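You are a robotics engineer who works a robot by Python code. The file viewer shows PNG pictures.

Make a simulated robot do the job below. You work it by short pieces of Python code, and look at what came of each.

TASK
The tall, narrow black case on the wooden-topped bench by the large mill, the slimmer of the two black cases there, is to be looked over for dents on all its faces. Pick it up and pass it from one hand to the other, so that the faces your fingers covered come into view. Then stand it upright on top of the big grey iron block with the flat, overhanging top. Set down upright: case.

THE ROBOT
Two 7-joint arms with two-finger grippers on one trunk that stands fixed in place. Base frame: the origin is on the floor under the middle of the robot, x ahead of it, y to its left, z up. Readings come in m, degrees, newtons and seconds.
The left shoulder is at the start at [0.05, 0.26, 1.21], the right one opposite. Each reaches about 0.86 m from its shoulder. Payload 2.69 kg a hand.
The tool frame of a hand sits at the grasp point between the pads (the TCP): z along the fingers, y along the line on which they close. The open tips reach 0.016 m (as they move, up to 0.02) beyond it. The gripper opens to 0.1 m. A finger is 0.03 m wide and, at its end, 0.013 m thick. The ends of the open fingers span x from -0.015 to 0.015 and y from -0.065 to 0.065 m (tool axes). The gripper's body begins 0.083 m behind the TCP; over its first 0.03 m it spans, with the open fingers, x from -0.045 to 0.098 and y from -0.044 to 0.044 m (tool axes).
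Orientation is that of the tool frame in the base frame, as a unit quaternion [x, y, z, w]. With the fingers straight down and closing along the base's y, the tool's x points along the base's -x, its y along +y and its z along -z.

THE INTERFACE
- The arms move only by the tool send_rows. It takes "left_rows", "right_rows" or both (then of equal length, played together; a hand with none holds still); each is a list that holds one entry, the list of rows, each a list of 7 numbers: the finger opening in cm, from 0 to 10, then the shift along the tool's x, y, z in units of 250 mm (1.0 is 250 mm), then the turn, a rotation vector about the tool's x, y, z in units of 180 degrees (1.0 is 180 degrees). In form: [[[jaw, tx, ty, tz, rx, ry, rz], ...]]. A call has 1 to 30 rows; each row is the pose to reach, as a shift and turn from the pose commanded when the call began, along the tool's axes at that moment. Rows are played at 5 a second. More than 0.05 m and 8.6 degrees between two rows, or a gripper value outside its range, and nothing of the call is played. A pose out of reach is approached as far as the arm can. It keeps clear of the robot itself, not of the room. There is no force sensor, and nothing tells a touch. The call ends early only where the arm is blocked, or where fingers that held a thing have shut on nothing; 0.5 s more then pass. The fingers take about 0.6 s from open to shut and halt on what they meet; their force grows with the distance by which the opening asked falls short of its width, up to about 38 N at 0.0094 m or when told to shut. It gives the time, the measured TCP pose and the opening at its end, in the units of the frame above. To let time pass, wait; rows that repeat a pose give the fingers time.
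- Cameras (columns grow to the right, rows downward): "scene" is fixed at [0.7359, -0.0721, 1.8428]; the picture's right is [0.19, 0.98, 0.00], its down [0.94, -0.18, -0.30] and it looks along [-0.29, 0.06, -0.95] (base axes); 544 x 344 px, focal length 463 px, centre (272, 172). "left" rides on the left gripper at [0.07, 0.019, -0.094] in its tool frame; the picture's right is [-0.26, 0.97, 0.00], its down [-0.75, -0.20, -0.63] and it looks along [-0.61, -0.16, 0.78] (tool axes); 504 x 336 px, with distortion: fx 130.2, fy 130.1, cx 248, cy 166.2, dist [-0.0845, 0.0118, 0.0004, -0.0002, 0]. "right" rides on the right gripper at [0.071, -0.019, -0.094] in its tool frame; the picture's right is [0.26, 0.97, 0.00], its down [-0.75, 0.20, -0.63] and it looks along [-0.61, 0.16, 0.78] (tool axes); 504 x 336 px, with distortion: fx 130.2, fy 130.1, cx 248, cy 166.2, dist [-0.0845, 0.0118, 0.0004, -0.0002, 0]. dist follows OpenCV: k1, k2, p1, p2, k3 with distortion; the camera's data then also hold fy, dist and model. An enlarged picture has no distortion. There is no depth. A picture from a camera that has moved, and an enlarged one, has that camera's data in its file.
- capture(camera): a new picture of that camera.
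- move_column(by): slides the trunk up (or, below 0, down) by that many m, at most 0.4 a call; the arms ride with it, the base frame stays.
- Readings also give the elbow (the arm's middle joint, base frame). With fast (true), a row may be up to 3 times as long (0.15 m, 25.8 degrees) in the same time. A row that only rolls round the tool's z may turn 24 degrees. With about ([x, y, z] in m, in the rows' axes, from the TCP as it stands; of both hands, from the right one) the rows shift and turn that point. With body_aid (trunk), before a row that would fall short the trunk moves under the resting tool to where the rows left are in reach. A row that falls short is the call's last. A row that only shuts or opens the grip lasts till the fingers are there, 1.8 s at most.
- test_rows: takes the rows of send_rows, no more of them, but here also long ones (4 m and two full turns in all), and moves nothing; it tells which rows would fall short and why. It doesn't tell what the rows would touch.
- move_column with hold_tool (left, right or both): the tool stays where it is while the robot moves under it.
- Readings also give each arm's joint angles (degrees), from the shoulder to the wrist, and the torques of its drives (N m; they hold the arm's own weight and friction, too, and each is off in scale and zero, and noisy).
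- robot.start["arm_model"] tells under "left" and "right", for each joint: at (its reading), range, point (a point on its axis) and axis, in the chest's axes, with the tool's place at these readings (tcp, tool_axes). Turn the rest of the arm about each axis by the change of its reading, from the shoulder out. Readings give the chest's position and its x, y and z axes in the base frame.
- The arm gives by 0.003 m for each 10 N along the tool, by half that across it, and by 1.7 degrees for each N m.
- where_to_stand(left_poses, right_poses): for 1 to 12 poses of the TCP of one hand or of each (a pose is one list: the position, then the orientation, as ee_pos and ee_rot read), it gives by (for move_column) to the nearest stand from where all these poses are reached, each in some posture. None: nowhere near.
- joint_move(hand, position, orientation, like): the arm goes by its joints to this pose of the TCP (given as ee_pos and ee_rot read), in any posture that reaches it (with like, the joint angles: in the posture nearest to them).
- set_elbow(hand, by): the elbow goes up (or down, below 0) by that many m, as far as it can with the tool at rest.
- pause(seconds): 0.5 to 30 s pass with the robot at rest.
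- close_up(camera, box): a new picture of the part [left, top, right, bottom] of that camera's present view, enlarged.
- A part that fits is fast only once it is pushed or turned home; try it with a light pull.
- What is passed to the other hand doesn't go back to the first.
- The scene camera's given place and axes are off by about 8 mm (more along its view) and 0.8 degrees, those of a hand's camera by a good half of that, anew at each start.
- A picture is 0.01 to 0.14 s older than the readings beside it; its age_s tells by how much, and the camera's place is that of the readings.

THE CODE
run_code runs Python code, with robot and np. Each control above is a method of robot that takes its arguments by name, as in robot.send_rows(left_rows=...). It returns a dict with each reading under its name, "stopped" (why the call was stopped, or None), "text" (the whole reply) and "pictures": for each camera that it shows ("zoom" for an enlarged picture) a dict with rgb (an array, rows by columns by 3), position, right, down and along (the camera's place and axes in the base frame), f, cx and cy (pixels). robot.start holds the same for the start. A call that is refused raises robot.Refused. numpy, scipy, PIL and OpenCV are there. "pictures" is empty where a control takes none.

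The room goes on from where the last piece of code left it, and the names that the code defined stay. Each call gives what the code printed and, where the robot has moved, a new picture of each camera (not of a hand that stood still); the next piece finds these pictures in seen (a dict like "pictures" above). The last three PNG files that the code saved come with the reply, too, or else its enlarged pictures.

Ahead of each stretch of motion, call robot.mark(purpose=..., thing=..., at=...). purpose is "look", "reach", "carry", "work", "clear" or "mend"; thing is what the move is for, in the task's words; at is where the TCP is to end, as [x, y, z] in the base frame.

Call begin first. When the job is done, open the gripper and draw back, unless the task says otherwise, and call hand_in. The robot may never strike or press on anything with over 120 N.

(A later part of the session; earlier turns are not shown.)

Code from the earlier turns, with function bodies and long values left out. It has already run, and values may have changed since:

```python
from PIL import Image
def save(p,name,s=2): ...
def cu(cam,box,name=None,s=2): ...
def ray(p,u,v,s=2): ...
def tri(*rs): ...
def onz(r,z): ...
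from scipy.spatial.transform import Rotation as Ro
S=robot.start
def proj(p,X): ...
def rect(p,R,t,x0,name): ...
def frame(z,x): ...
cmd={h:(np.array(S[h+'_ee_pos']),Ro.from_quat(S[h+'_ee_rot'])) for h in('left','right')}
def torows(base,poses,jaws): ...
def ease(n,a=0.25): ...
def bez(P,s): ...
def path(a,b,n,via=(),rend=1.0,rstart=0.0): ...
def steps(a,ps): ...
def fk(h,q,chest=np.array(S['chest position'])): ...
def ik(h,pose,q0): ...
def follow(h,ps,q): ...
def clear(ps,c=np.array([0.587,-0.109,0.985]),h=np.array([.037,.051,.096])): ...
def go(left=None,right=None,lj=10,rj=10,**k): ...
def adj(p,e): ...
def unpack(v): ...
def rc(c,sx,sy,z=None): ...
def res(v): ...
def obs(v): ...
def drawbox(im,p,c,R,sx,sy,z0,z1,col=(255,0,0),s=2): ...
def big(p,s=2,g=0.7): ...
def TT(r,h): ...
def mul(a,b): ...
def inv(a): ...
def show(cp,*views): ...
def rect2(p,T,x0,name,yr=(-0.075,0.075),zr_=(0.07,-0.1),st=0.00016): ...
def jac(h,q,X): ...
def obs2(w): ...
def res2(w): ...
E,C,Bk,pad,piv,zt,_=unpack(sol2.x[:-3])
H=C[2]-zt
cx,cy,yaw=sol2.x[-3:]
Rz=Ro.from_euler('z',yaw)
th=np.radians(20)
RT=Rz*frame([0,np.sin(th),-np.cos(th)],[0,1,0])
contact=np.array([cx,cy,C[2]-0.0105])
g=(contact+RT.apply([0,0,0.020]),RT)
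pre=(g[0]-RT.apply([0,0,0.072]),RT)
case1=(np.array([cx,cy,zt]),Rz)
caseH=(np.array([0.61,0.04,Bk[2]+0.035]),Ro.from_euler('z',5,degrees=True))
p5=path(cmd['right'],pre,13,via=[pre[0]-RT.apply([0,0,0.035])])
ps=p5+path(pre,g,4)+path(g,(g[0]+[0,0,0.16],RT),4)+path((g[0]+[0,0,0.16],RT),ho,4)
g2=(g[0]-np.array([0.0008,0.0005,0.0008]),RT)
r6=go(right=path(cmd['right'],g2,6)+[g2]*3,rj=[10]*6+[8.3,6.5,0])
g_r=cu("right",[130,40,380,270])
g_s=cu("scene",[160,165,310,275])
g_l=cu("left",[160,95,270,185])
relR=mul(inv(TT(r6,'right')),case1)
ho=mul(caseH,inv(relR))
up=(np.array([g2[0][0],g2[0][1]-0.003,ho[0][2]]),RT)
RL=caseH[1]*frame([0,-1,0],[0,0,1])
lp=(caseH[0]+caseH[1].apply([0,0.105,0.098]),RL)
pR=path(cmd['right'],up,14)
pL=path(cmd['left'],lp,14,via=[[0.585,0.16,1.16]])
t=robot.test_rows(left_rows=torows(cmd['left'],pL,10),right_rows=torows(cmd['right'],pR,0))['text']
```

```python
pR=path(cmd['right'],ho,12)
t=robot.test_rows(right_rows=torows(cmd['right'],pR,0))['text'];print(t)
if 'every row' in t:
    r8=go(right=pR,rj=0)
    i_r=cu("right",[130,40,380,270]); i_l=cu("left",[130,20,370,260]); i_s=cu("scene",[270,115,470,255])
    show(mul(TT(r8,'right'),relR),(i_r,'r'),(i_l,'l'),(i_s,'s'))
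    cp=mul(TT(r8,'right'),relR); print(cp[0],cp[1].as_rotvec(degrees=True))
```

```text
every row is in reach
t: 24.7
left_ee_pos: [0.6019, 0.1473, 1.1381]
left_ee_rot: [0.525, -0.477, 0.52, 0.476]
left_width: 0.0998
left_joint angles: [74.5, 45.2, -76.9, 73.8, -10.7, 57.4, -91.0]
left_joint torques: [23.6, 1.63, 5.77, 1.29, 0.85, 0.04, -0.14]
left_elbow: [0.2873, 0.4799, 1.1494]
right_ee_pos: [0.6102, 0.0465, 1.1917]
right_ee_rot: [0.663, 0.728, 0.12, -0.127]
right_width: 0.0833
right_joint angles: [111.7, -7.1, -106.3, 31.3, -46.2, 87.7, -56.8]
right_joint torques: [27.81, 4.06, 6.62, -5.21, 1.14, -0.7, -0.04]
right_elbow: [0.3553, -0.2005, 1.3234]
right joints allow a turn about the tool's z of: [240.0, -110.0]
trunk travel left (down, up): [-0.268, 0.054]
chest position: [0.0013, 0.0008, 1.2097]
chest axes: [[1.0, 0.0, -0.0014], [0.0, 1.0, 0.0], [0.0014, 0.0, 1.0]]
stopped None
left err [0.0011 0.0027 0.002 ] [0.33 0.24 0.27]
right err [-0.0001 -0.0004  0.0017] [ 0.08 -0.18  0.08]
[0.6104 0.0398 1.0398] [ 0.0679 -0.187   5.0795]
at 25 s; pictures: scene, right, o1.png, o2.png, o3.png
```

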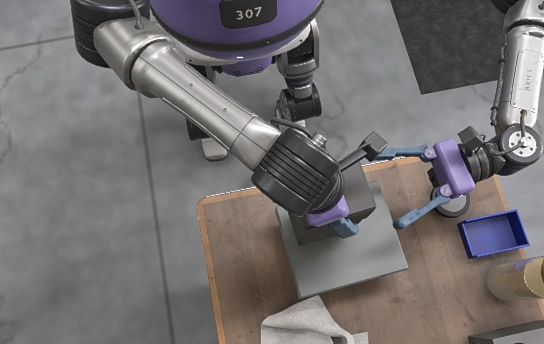

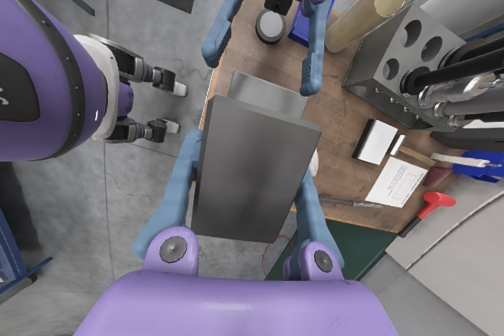

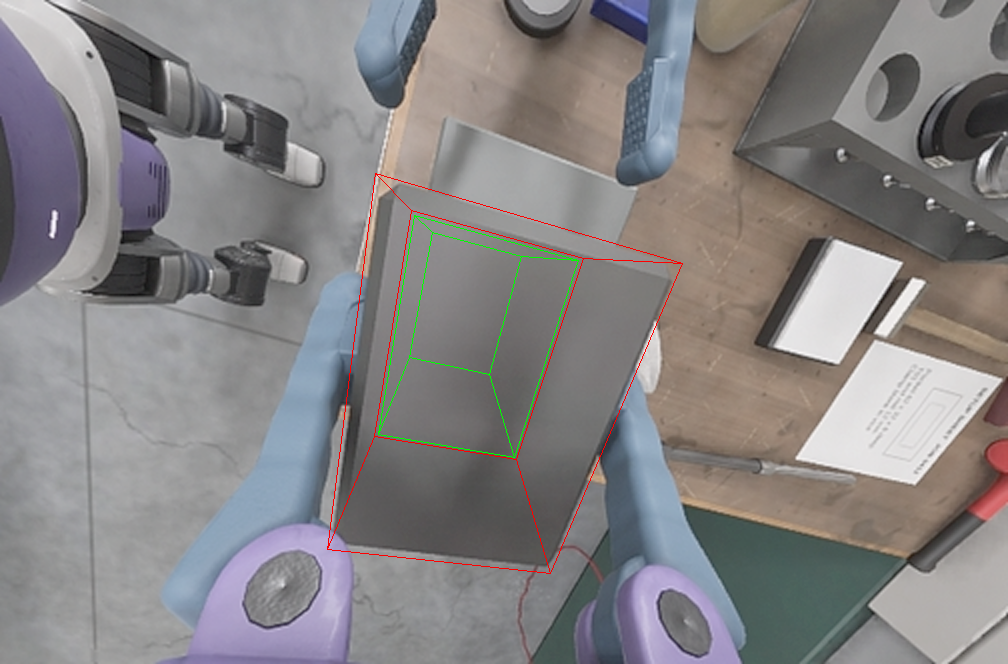

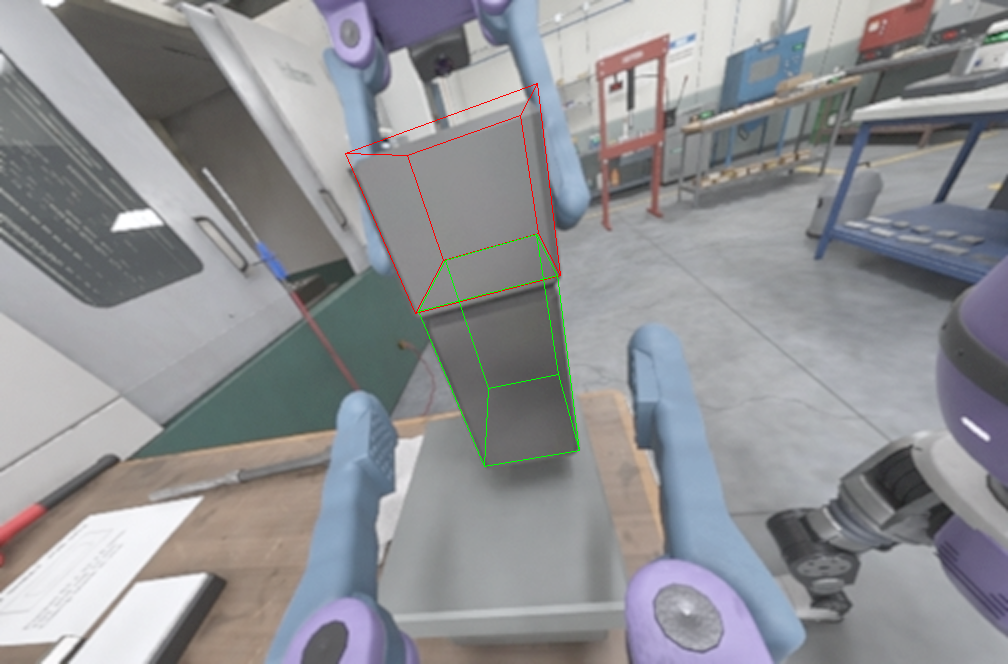

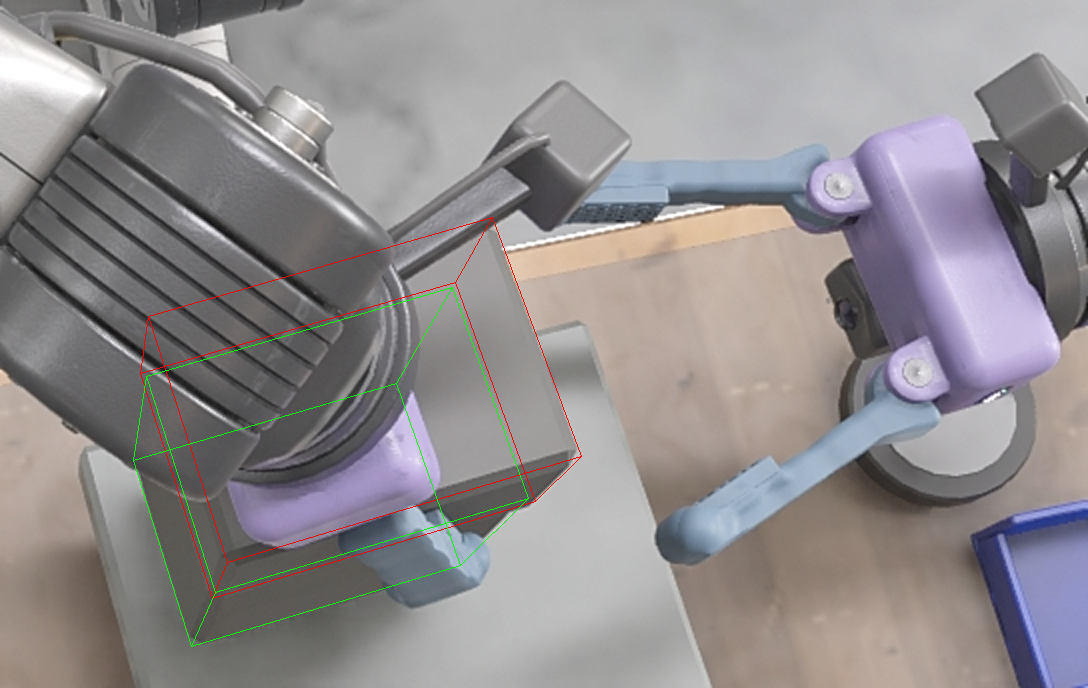

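```python
lg=(cp[0]+cp[1].apply([0,0.0062,0.097])-np.array([0.0008,0.001,0.001]),RL)
pL=path(cmd['left'],lg,8)
t=robot.test_rows(left_rows=torows(cmd['left'],pL,10))['text'];print(t)
if 'every row' in t:
    robot.mark(purpose="reach",thing="tall, narrow black case",at=list(map(float,lg[0])))
    r9=go(left=pL+[lg]*3,lj=[10]*8+[8.3,6.5,0])
    j_r=cu("right",[130,40,380,270]); j_l=cu("left",[120,0,400,290]); j_s=cu("scene",[270,115,470,255])
    cp=mul(TT(r9,'right'),relR); print(cp[0],cp[1].as_rotvec(degrees=True))
    show(cp,(j_r,'r'),(j_l,'l'),(j_s,'s'))
    relL=mul(inv(TT(r9,'left')),cp); print(relL[0])
```

```text
every row is in reach
t: 28.1
left_ee_pos: [0.6096, 0.0462, 1.1361]
left_ee_rot: [0.523, -0.477, 0.522, 0.476]
left_width: 0.0768
left_joint angles: [76.0, 34.7, -79.1, 73.6, -11.5, 46.8, -90.7]
left_joint torques: [25.48, 0.48, 5.25, 3.57, 0.72, 0.77, -0.09]
left_elbow: [0.3223, 0.4323, 1.1463]
right_ee_pos: [0.6094, 0.0475, 1.1894]
right_ee_rot: [0.664, 0.727, 0.117, -0.13]
right_width: 0.0833
right_joint angles: [111.6, -7.2, -106.2, 31.1, -46.0, 88.1, -56.9]
right_joint torques: [27.85, 4.44, 6.52, -6.09, 0.61, -1.36, -0.04]
right_elbow: [0.3553, -0.2005, 1.3234]
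left joints allow a turn about the tool's z of: [100.0, -300.0]
trunk travel left (down, up): [-0.268, 0.054]
chest position: [0.0013, 0.0009, 1.2094]
chest axes: [[1.0, 0.0, -0.0014], [0.0, 1.0, -0.0001], [0.0014, 0.0001, 1.0]]
stopped None
left err [0.0009 0.0013 0.0002] [0.11 0.   0.27]
right err [-0.0009  0.0006 -0.0006] [0.05 0.32 0.  ]
[0.6082 0.0408 1.0376] [0.0671 0.3201 5.0047]
[-0.0985  0.0019  0.0055]
at 28 s; pictures: scene, left, o1.png, o2.png, o3.png
```

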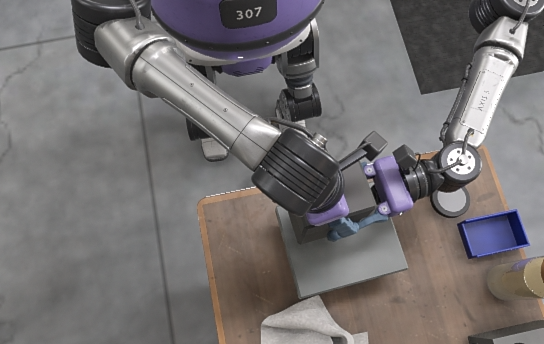

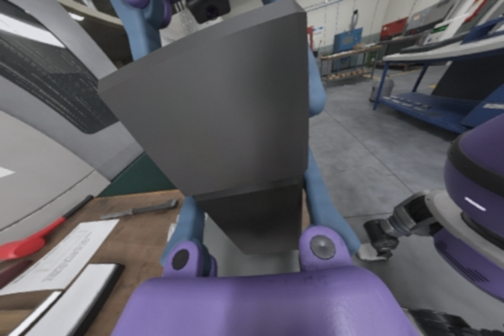

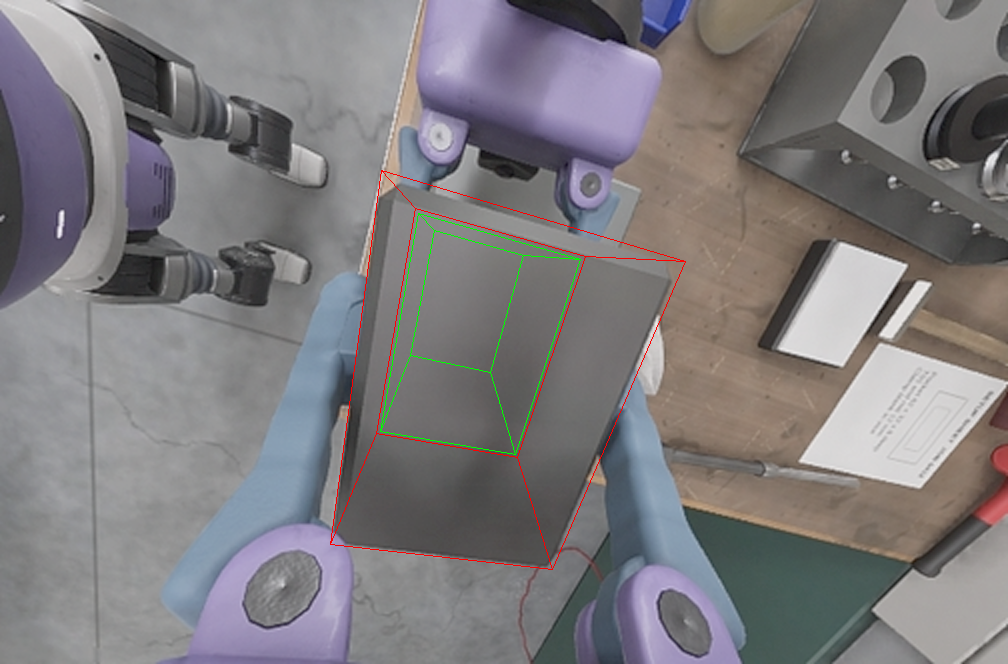

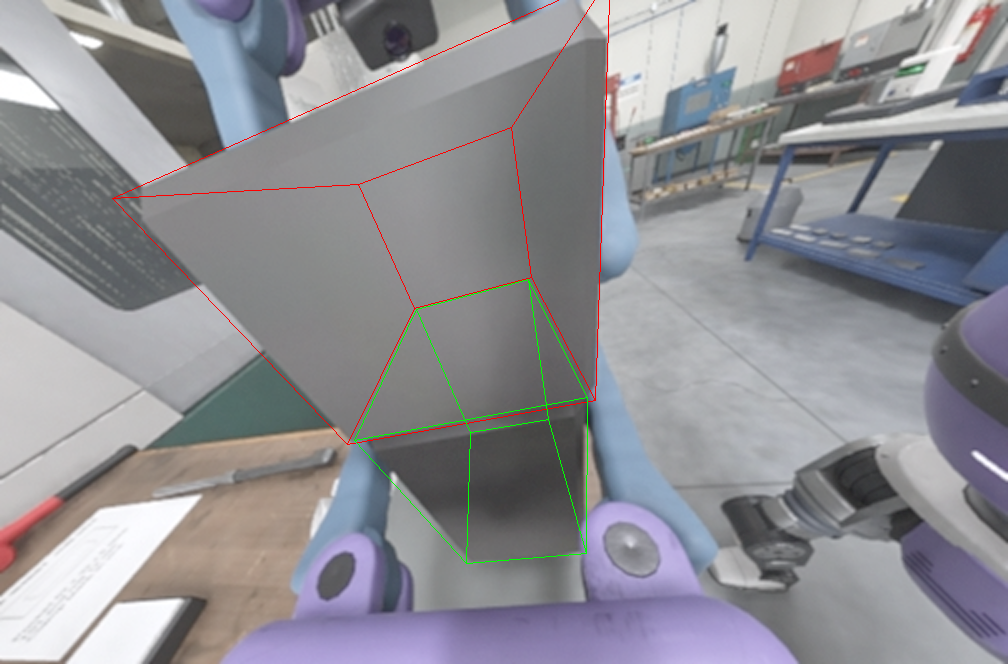

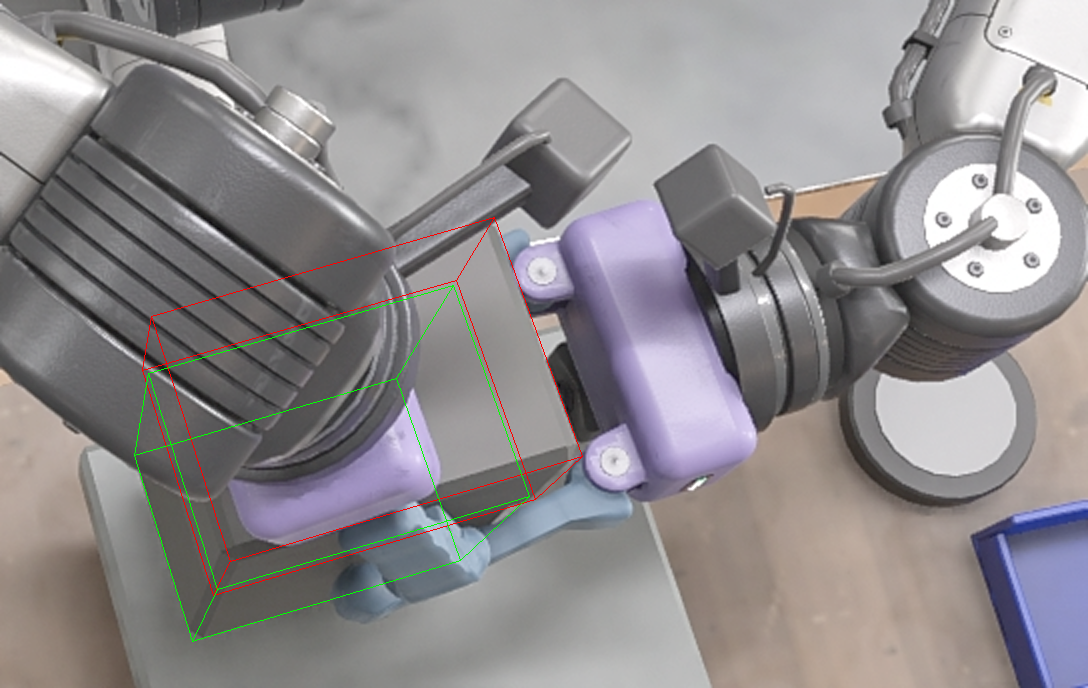

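```python
fing=np.array([[x,s*y,z] for s in(-1,1) for (y,z,w) in((.05,.012,.015),(.058,.02,.015),(.043,-.02,.01),(.04,-.045,.01),(.036,-.06,.01),(.0,-.066,.02),(.03,-.066,.02)) for x in(-w,w)])
def clr(ps,cp):
    out=[]
    for p,R in ps:
        L=cp[1].inv().apply(R.apply(fing)+p-cp[0])-[0,0,H/2]
        out.append(np.linalg.norm(np.maximum(np.abs(L)-[.036,.051,H/2],0),axis=1).min())
    return np.array(out).round(3)
th=np.radians(50)
back=(np.array([0.54,-0.16,1.24]),frame([0,np.sin(th),-np.cos(th)],[0,1,0]))
pR=path(cmd['right'],back,14,via=[[0.616,-0.025,1.245],[0.615,-0.08,1.26]],rstart=0.1)
print(steps(cmd['right'],pR),clr([cmd['right']]+pR,cp))
rows=[cmd['right']]+pR
t=robot.test_rows(right_rows=torows(cmd['right'],rows,10))['text'];print(t)
if 'every row' in t and clr(pR,cp).min()>=0.005:
    robot.mark(purpose="clear",thing="tall, narrow black case",at=list(map(float,back[0])))
    r10=go(right=rows,rj=10)
    k_r=cu("right",[190,10,390,190]); k_l=cu("left",[120,0,400,290]); k_s=cu("scene",[260,150,440,300])
    cp=mul(TT(r10,'left'),relL); print(cp[0],cp[1].as_rotvec(degrees=True))
    show(cp,(k_r,'r'),(k_s,'s'))
    A=big(j_l,g=0.5);B=big(k_l,g=0.5)
    Image.fromarray(np.dstack([A[...,1],B[...,1],B[...,1]])).save('o3.png')
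```

```text
(np.float64(0.0248), np.float64(3.21)) [0.005 0.005 0.005 0.007 0.014 0.013 0.018 0.028 0.044 0.062 0.081 0.099 0.113 0.121 0.124]
every row is in reach
t: 32.0
left_ee_pos: [0.6077, 0.0462, 1.1345]
left_ee_rot: [0.524, -0.478, 0.521, 0.475]
left_width: 0.0768
left_joint angles: [75.9, 34.7, -79.2, 73.9, -11.6, 46.7, -90.7]
left_joint torques: [35.81, 0.32, 10.32, 3.68, 2.34, 0.09, -0.13]
left_elbow: [0.3252, 0.4335, 1.1449]
right_ee_pos: [0.5403, -0.159, 1.2402]
right_ee_rot: [0.641, 0.64, 0.299, -0.299]
right_width: 0.1
right_joint angles: [114.3, 46.0, -99.1, 81.6, -33.5, 71.5, -57.3]
right_joint torques: [16.6, -2.03, 7.9, -1.81, 0.73, -0.38, -0.01]
right_elbow: [0.2726, -0.4835, 1.3059]
right joints allow a turn about the tool's z of: [250.0, -120.0]
trunk travel left (down, up): [-0.268, 0.054]
chest position: [0.0013, -0.0006, 1.2095]
chest axes: [[1.0, 0.0, -0.0014], [0.0, 1.0, -0.0002], [0.0014, 0.0002, 1.0]]
stopped None
left err [-0.001   0.0013 -0.0014] [0.34 0.01 0.27]
right err [0.0003 0.001  0.0002] [ 0.05  0.03 -0.07]
[0.6063 0.0411 1.0359] [0.2964 0.3206 5.0053]
at 32 s; pictures: scene, right, left, o1.png, o2.png, o3.png
```

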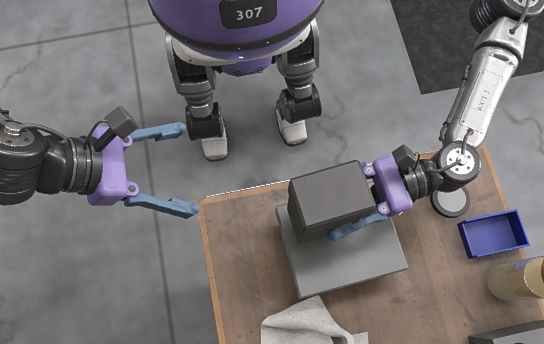

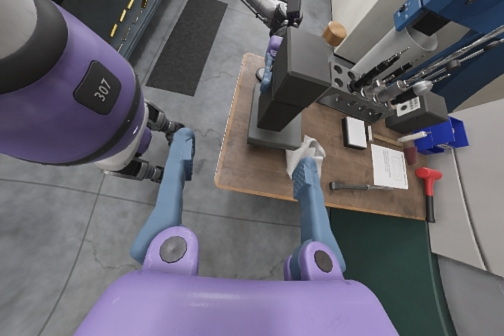

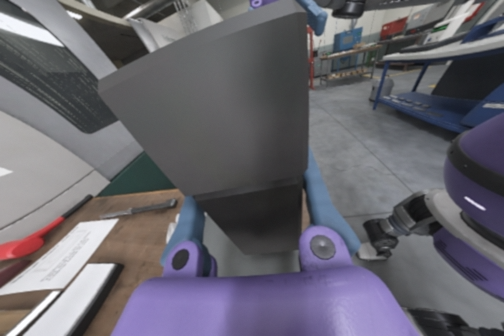

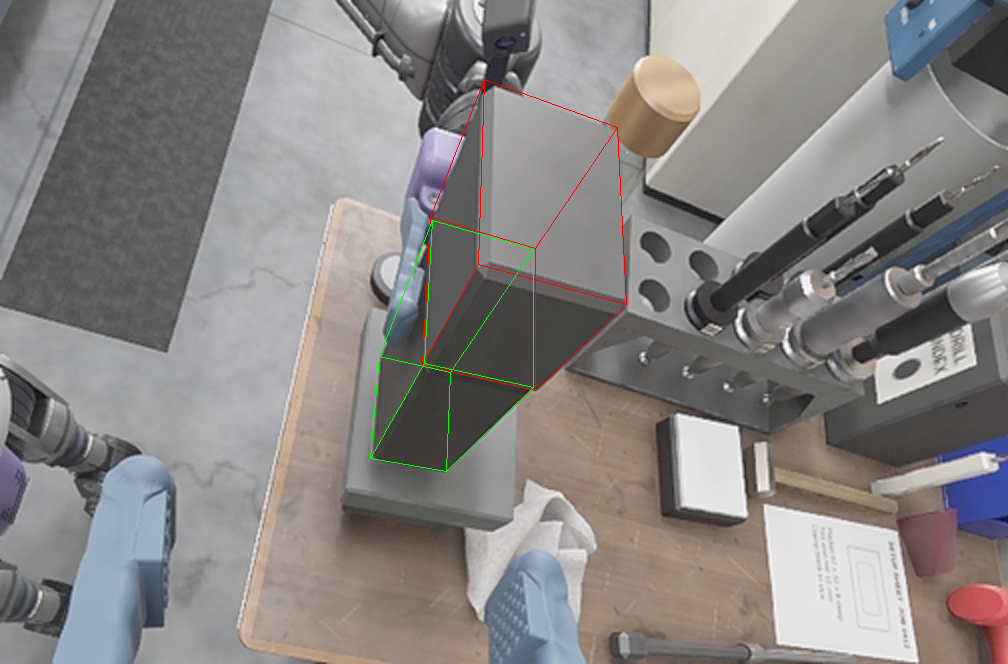

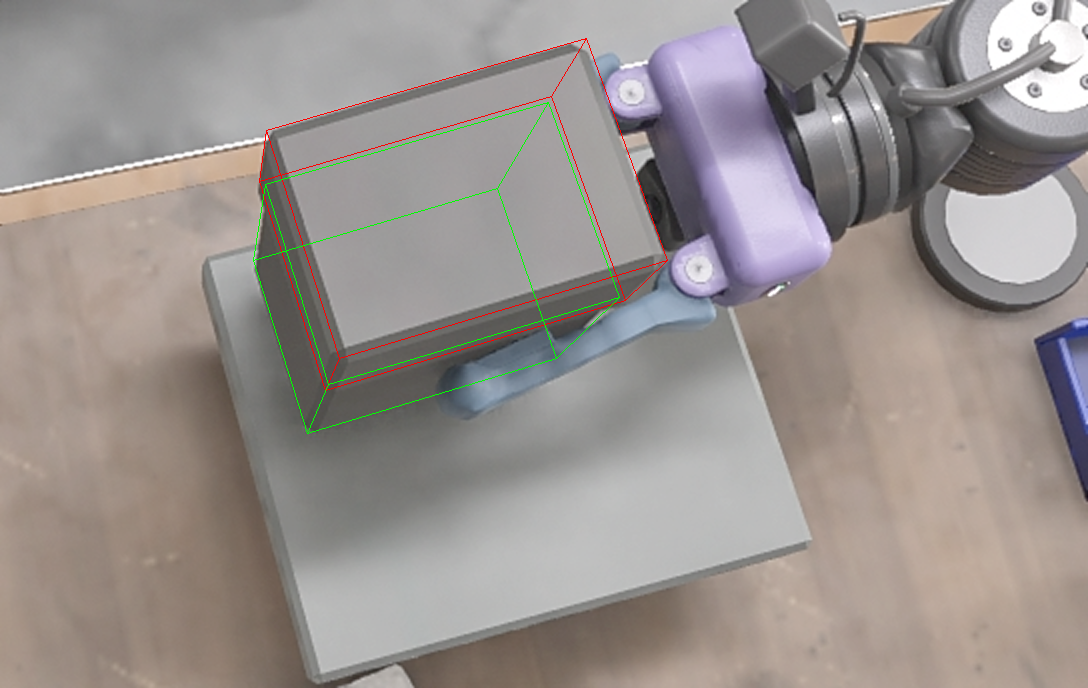

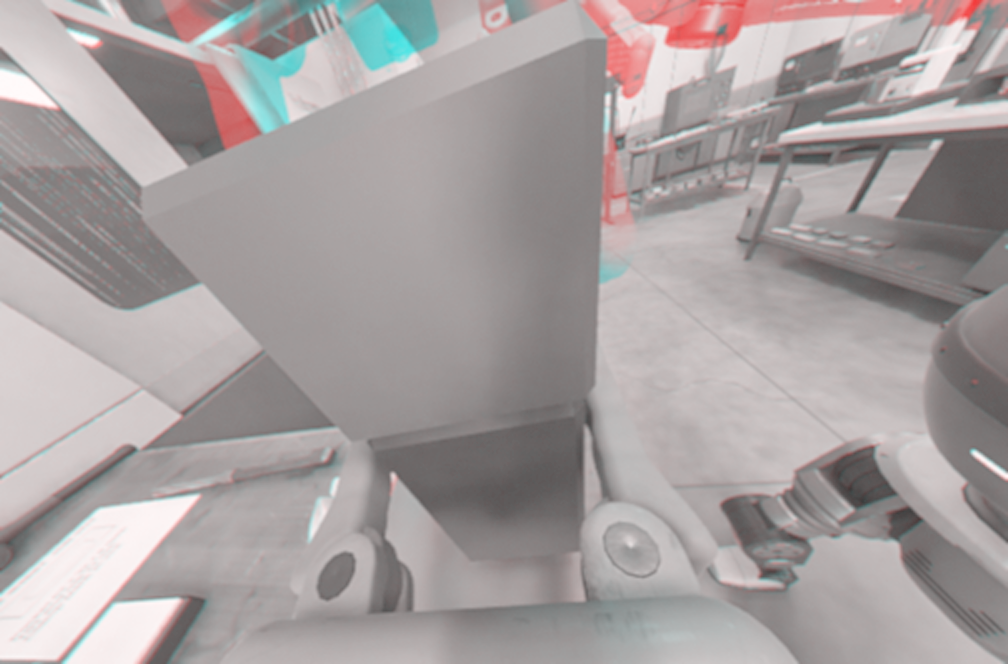

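```python
caseP=(np.array([0.640,0.075,Bk[2]-0.0012]),Ro.from_euler('z',5,degrees=True))
tg=mul(caseP,inv(relL))
pL=path(cmd['left'],tg,10,via=[[tg[0][0]-0.004,tg[0][1]-0.004,cmd['left'][0][2]],tg[0]+[0,0,0.018]])
print(tg[0],steps(cmd['left'],pL))
robot.mark(purpose="carry",thing="tall, narrow black case",at=list(map(float,tg[0])))
r11=go(left=pL,lj=0)
m_r=cu("right",[230,15,350,160]); m_l=cu("left",[120,0,400,290]); m_s=cu("scene",[260,150,440,300])
cp=mul(TT(r11,'left'),relL); print(cp[0],cp[1].as_rotvec(degrees=True))
Image.fromarray(big(m_r)).save('o1.png');Image.fromarray(big(m_s)).save('o2.png')
A=big(k_l,g=0.5);B=big(m_l,g=0.5)
Image.fromarray(np.dstack([A[...,1],B[...,1],B[...,1]])).save('o3.png')
```

```text
[0.6408 0.0805 1.1005] (np.float64(0.0119), np.float64(0.06))
t: 34.5
left_ee_pos: [0.6398, 0.0827, 1.105]
left_ee_rot: [0.521, -0.479, 0.523, 0.476]
left_width: 0.0768
left_joint angles: [73.4, 31.6, -77.4, 60.4, -11.7, 57.2, -94.8]
left_joint torques: [25.52, 1.27, 4.58, 2.58, 0.65, -0.16, -0.13]
left_elbow: [0.3286, 0.4169, 1.1301]
right_ee_pos: [0.5392, -0.1596, 1.2406]
right_ee_rot: [0.641, 0.642, 0.298, -0.298]
right_width: 0.1
right_joint angles: [114.3, 46.0, -99.1, 81.6, -33.6, 71.5, -57.4]
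right_joint torques: [15.69, -2.95, 7.78, -2.42, 0.72, -0.45, -0.09]
right_elbow: [0.2726, -0.4835, 1.3059]
left joints allow a turn about the tool's z of: [90.0, -300.0]
trunk travel left (down, up): [-0.268, 0.054]
chest position: [0.0015, 0.0003, 1.2099]
chest axes: [[1.0, 0.0, 0.0001], [0.0, 1.0, -0.0001], [-0.0001, 0.0001, 1.0]]
stopped None
left err [-0.001   0.0022  0.0045] [ 0.01  0.03 -0.17]
right err [-0.0008  0.0004  0.0006] [-0.17 -0.03  0.07]
[0.6389 0.0772 1.0065] [0.011  0.0336 4.8302]
at 34 s; pictures: scene, left, o1.png, o2.png, o3.png
```

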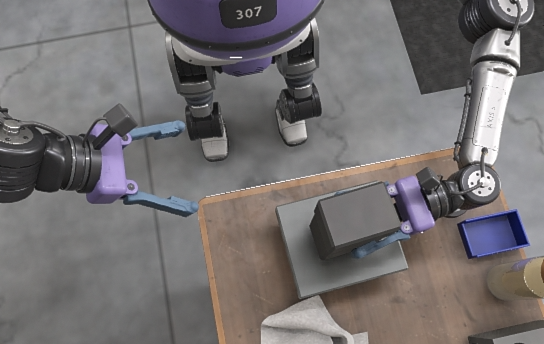

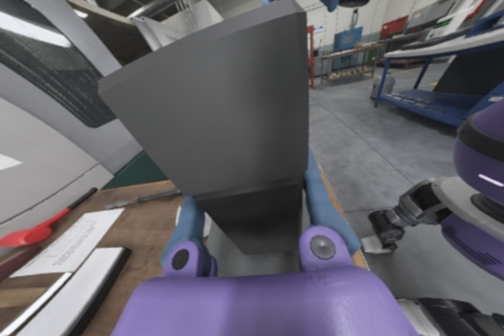

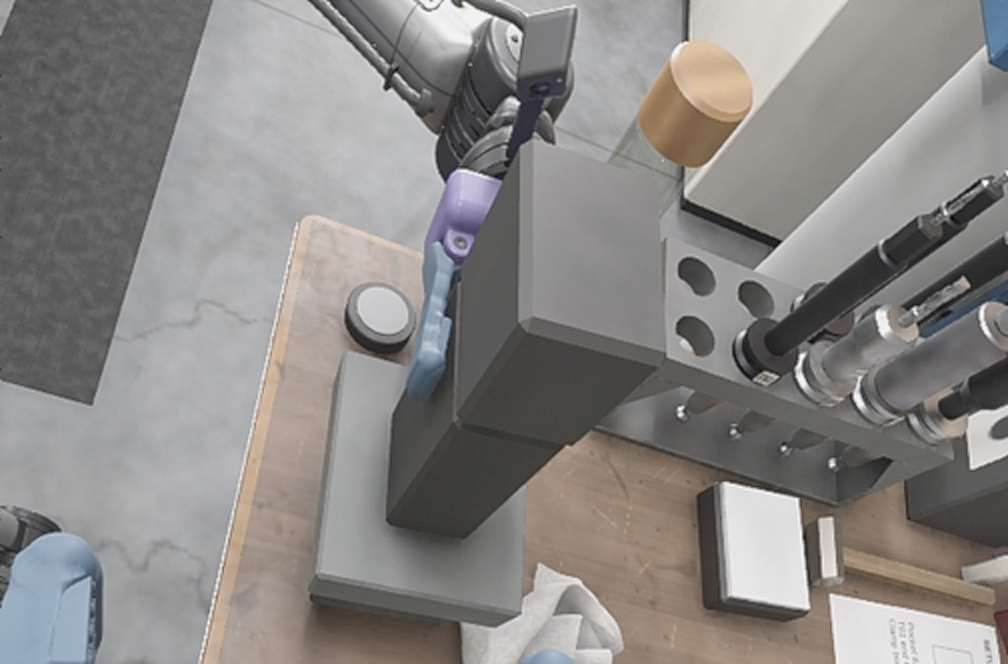

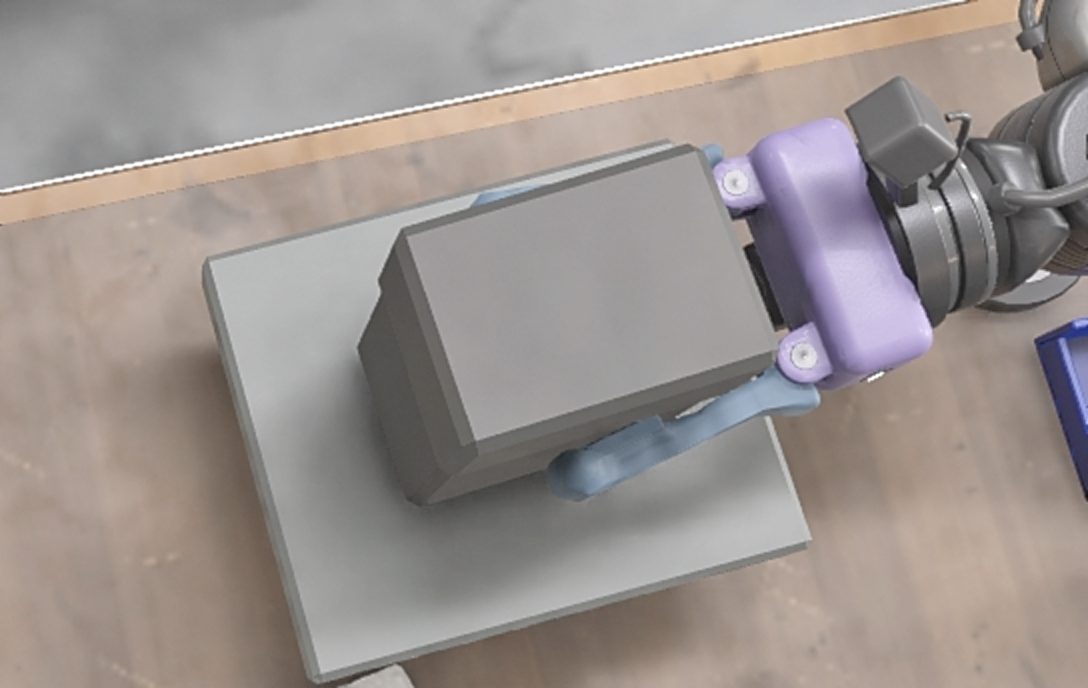

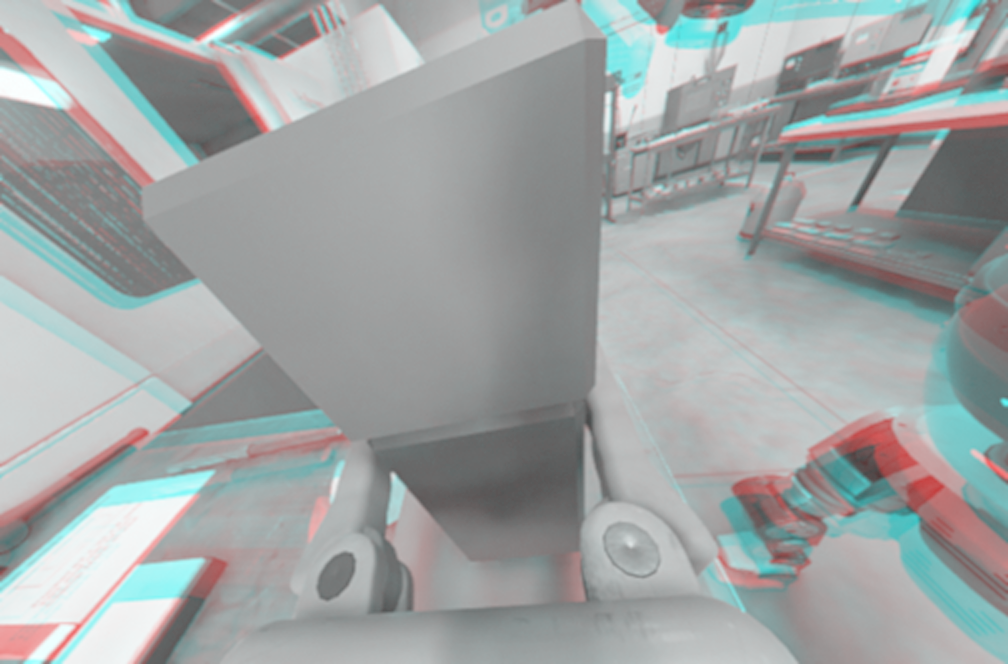

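```python
a=cmd['left']; end=(np.array([0.595,0.225,1.145]),a[1])
pL=path(a,end,10,via=[a[0]-a[1].apply([0,0,0.06])+[0,0,0.003],a[0]-a[1].apply([0,0,0.115])+[0,0,0.008]])
print(clr(pL,cp))
t=robot.test_rows(left_rows=torows(cmd['left'],[a]+pL,10))['text'];print(t)
if 'every row' in t and clr(pL,cp).min()>=0.002:
    robot.mark(purpose="clear",thing="tall, narrow black case",at=list(map(float,end[0])))
    r12=go(left=[a]+pL,lj=10)
    n_r=cu("right",[230,15,350,160]); n_l=cu("left",[170,40,350,220])
    show(cp,(n_r,'r')); Image.fromarray(big(n_l)).save('o2.png')
    s1=robot.capture(camera='scene')['pictures']['scene']
    A=big(S['pictures']['scene']);B=big(s1)
    Image.fromarray(np.dstack([A[...,1],B[...,1],B[...,1]])).save('o3.png')
```

```text
[0.003 0.005 0.012 0.014 0.026 0.039 0.055 0.069 0.078 0.08 ]
every row is in reach
t: 38.0
left_ee_pos: [0.5953, 0.2253, 1.1461]
left_ee_rot: [0.521, -0.478, 0.523, 0.475]
left_width: 0.0996
left_joint angles: [75.2, 51.4, -76.8, 69.6, -8.4, 67.5, -92.2]
left_joint torques: [22.62, 2.02, 4.97, 1.11, 0.87, 0.1, -0.13]
left_elbow: [0.263, 0.5076, 1.1589]
right_ee_pos: [0.5394, -0.1596, 1.2408]
right_ee_rot: [0.641, 0.642, 0.298, -0.298]
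right_width: 0.1
right_joint angles: [114.2, 46.0, -99.1, 81.6, -33.6, 71.5, -57.4]
right_joint torques: [16.36, -2.29, 7.7, -2.02, 0.68, -0.48, -0.07]
right_elbow: [0.2728, -0.4843, 1.3088]
left joints allow a turn about the tool's z of: [90.0, -290.0]
trunk travel left (down, up): [-0.268, 0.054]
chest position: [0.0005, 0.0003, 1.2103]
chest axes: [[1.0, 0.0, 0.0], [0.0, 1.0, 0.0], [0.0, 0.0, 1.0]]
stopped None
left err [0.0003 0.0003 0.0011] [ 0.01  0.03 -0.05]
right err [-0.0006  0.0004  0.0008] [-0.17 -0.03  0.07]
at 38 s; pictures: scene, left, o1.png, o2.png, o3.png
```

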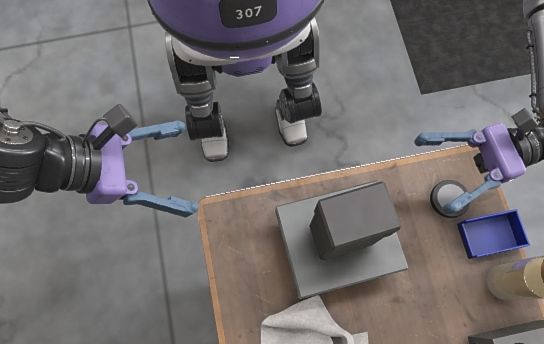

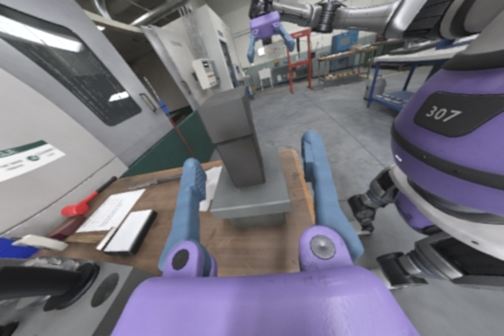

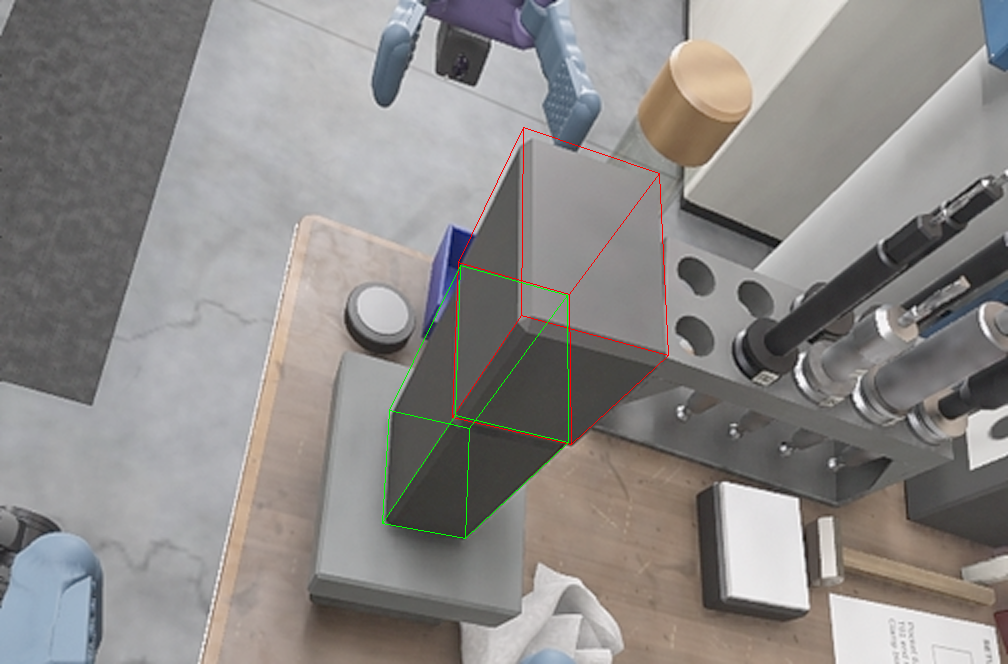

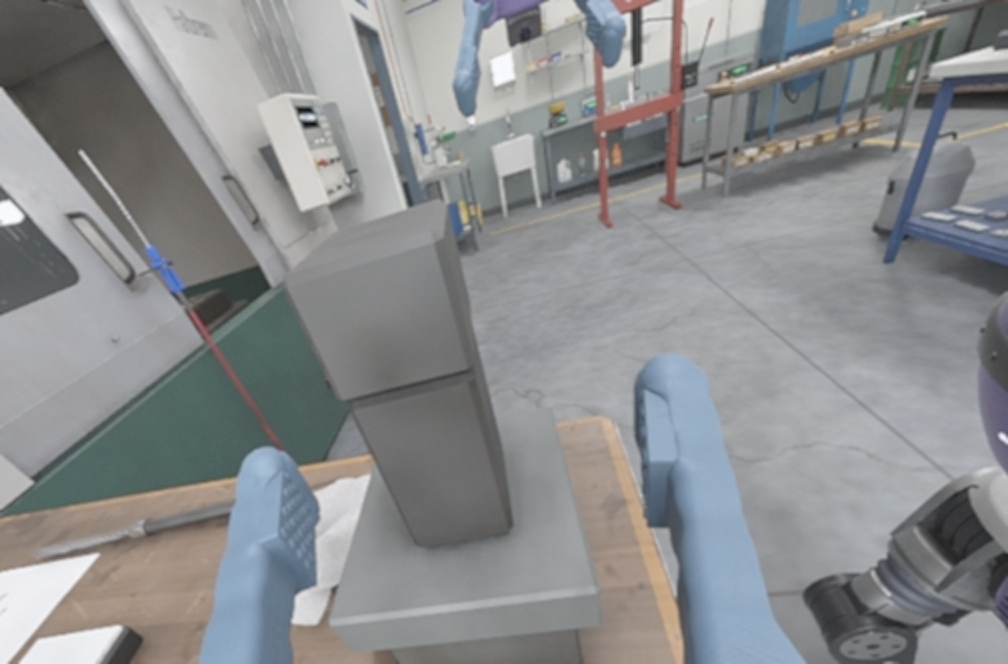

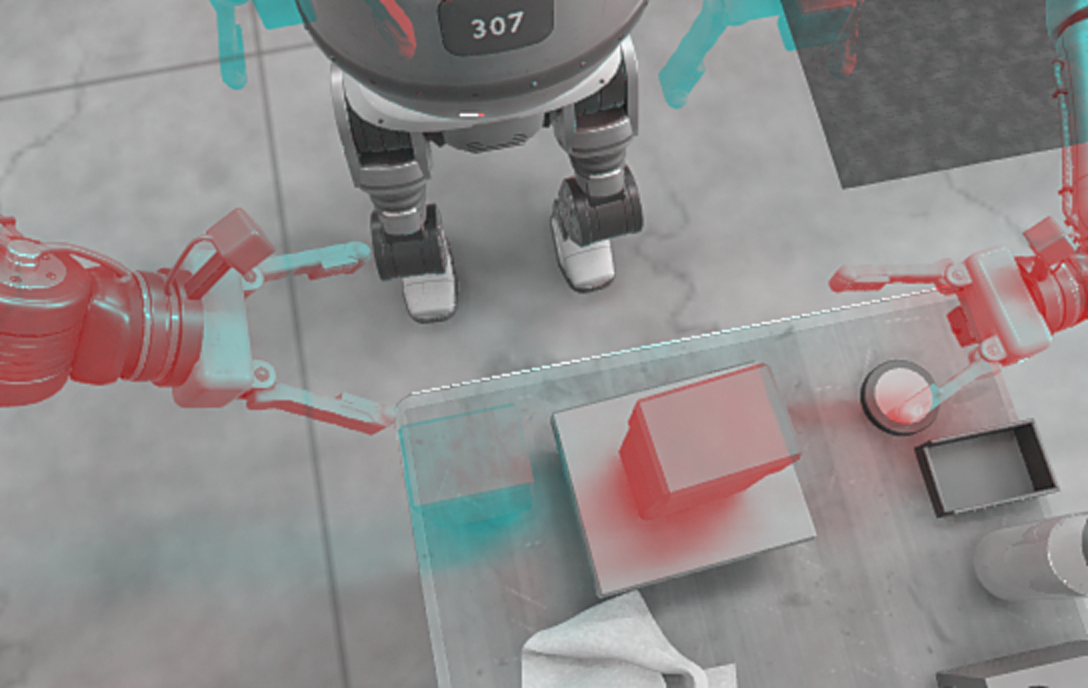

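Request:
hand_in()

```text
Handed in.
```

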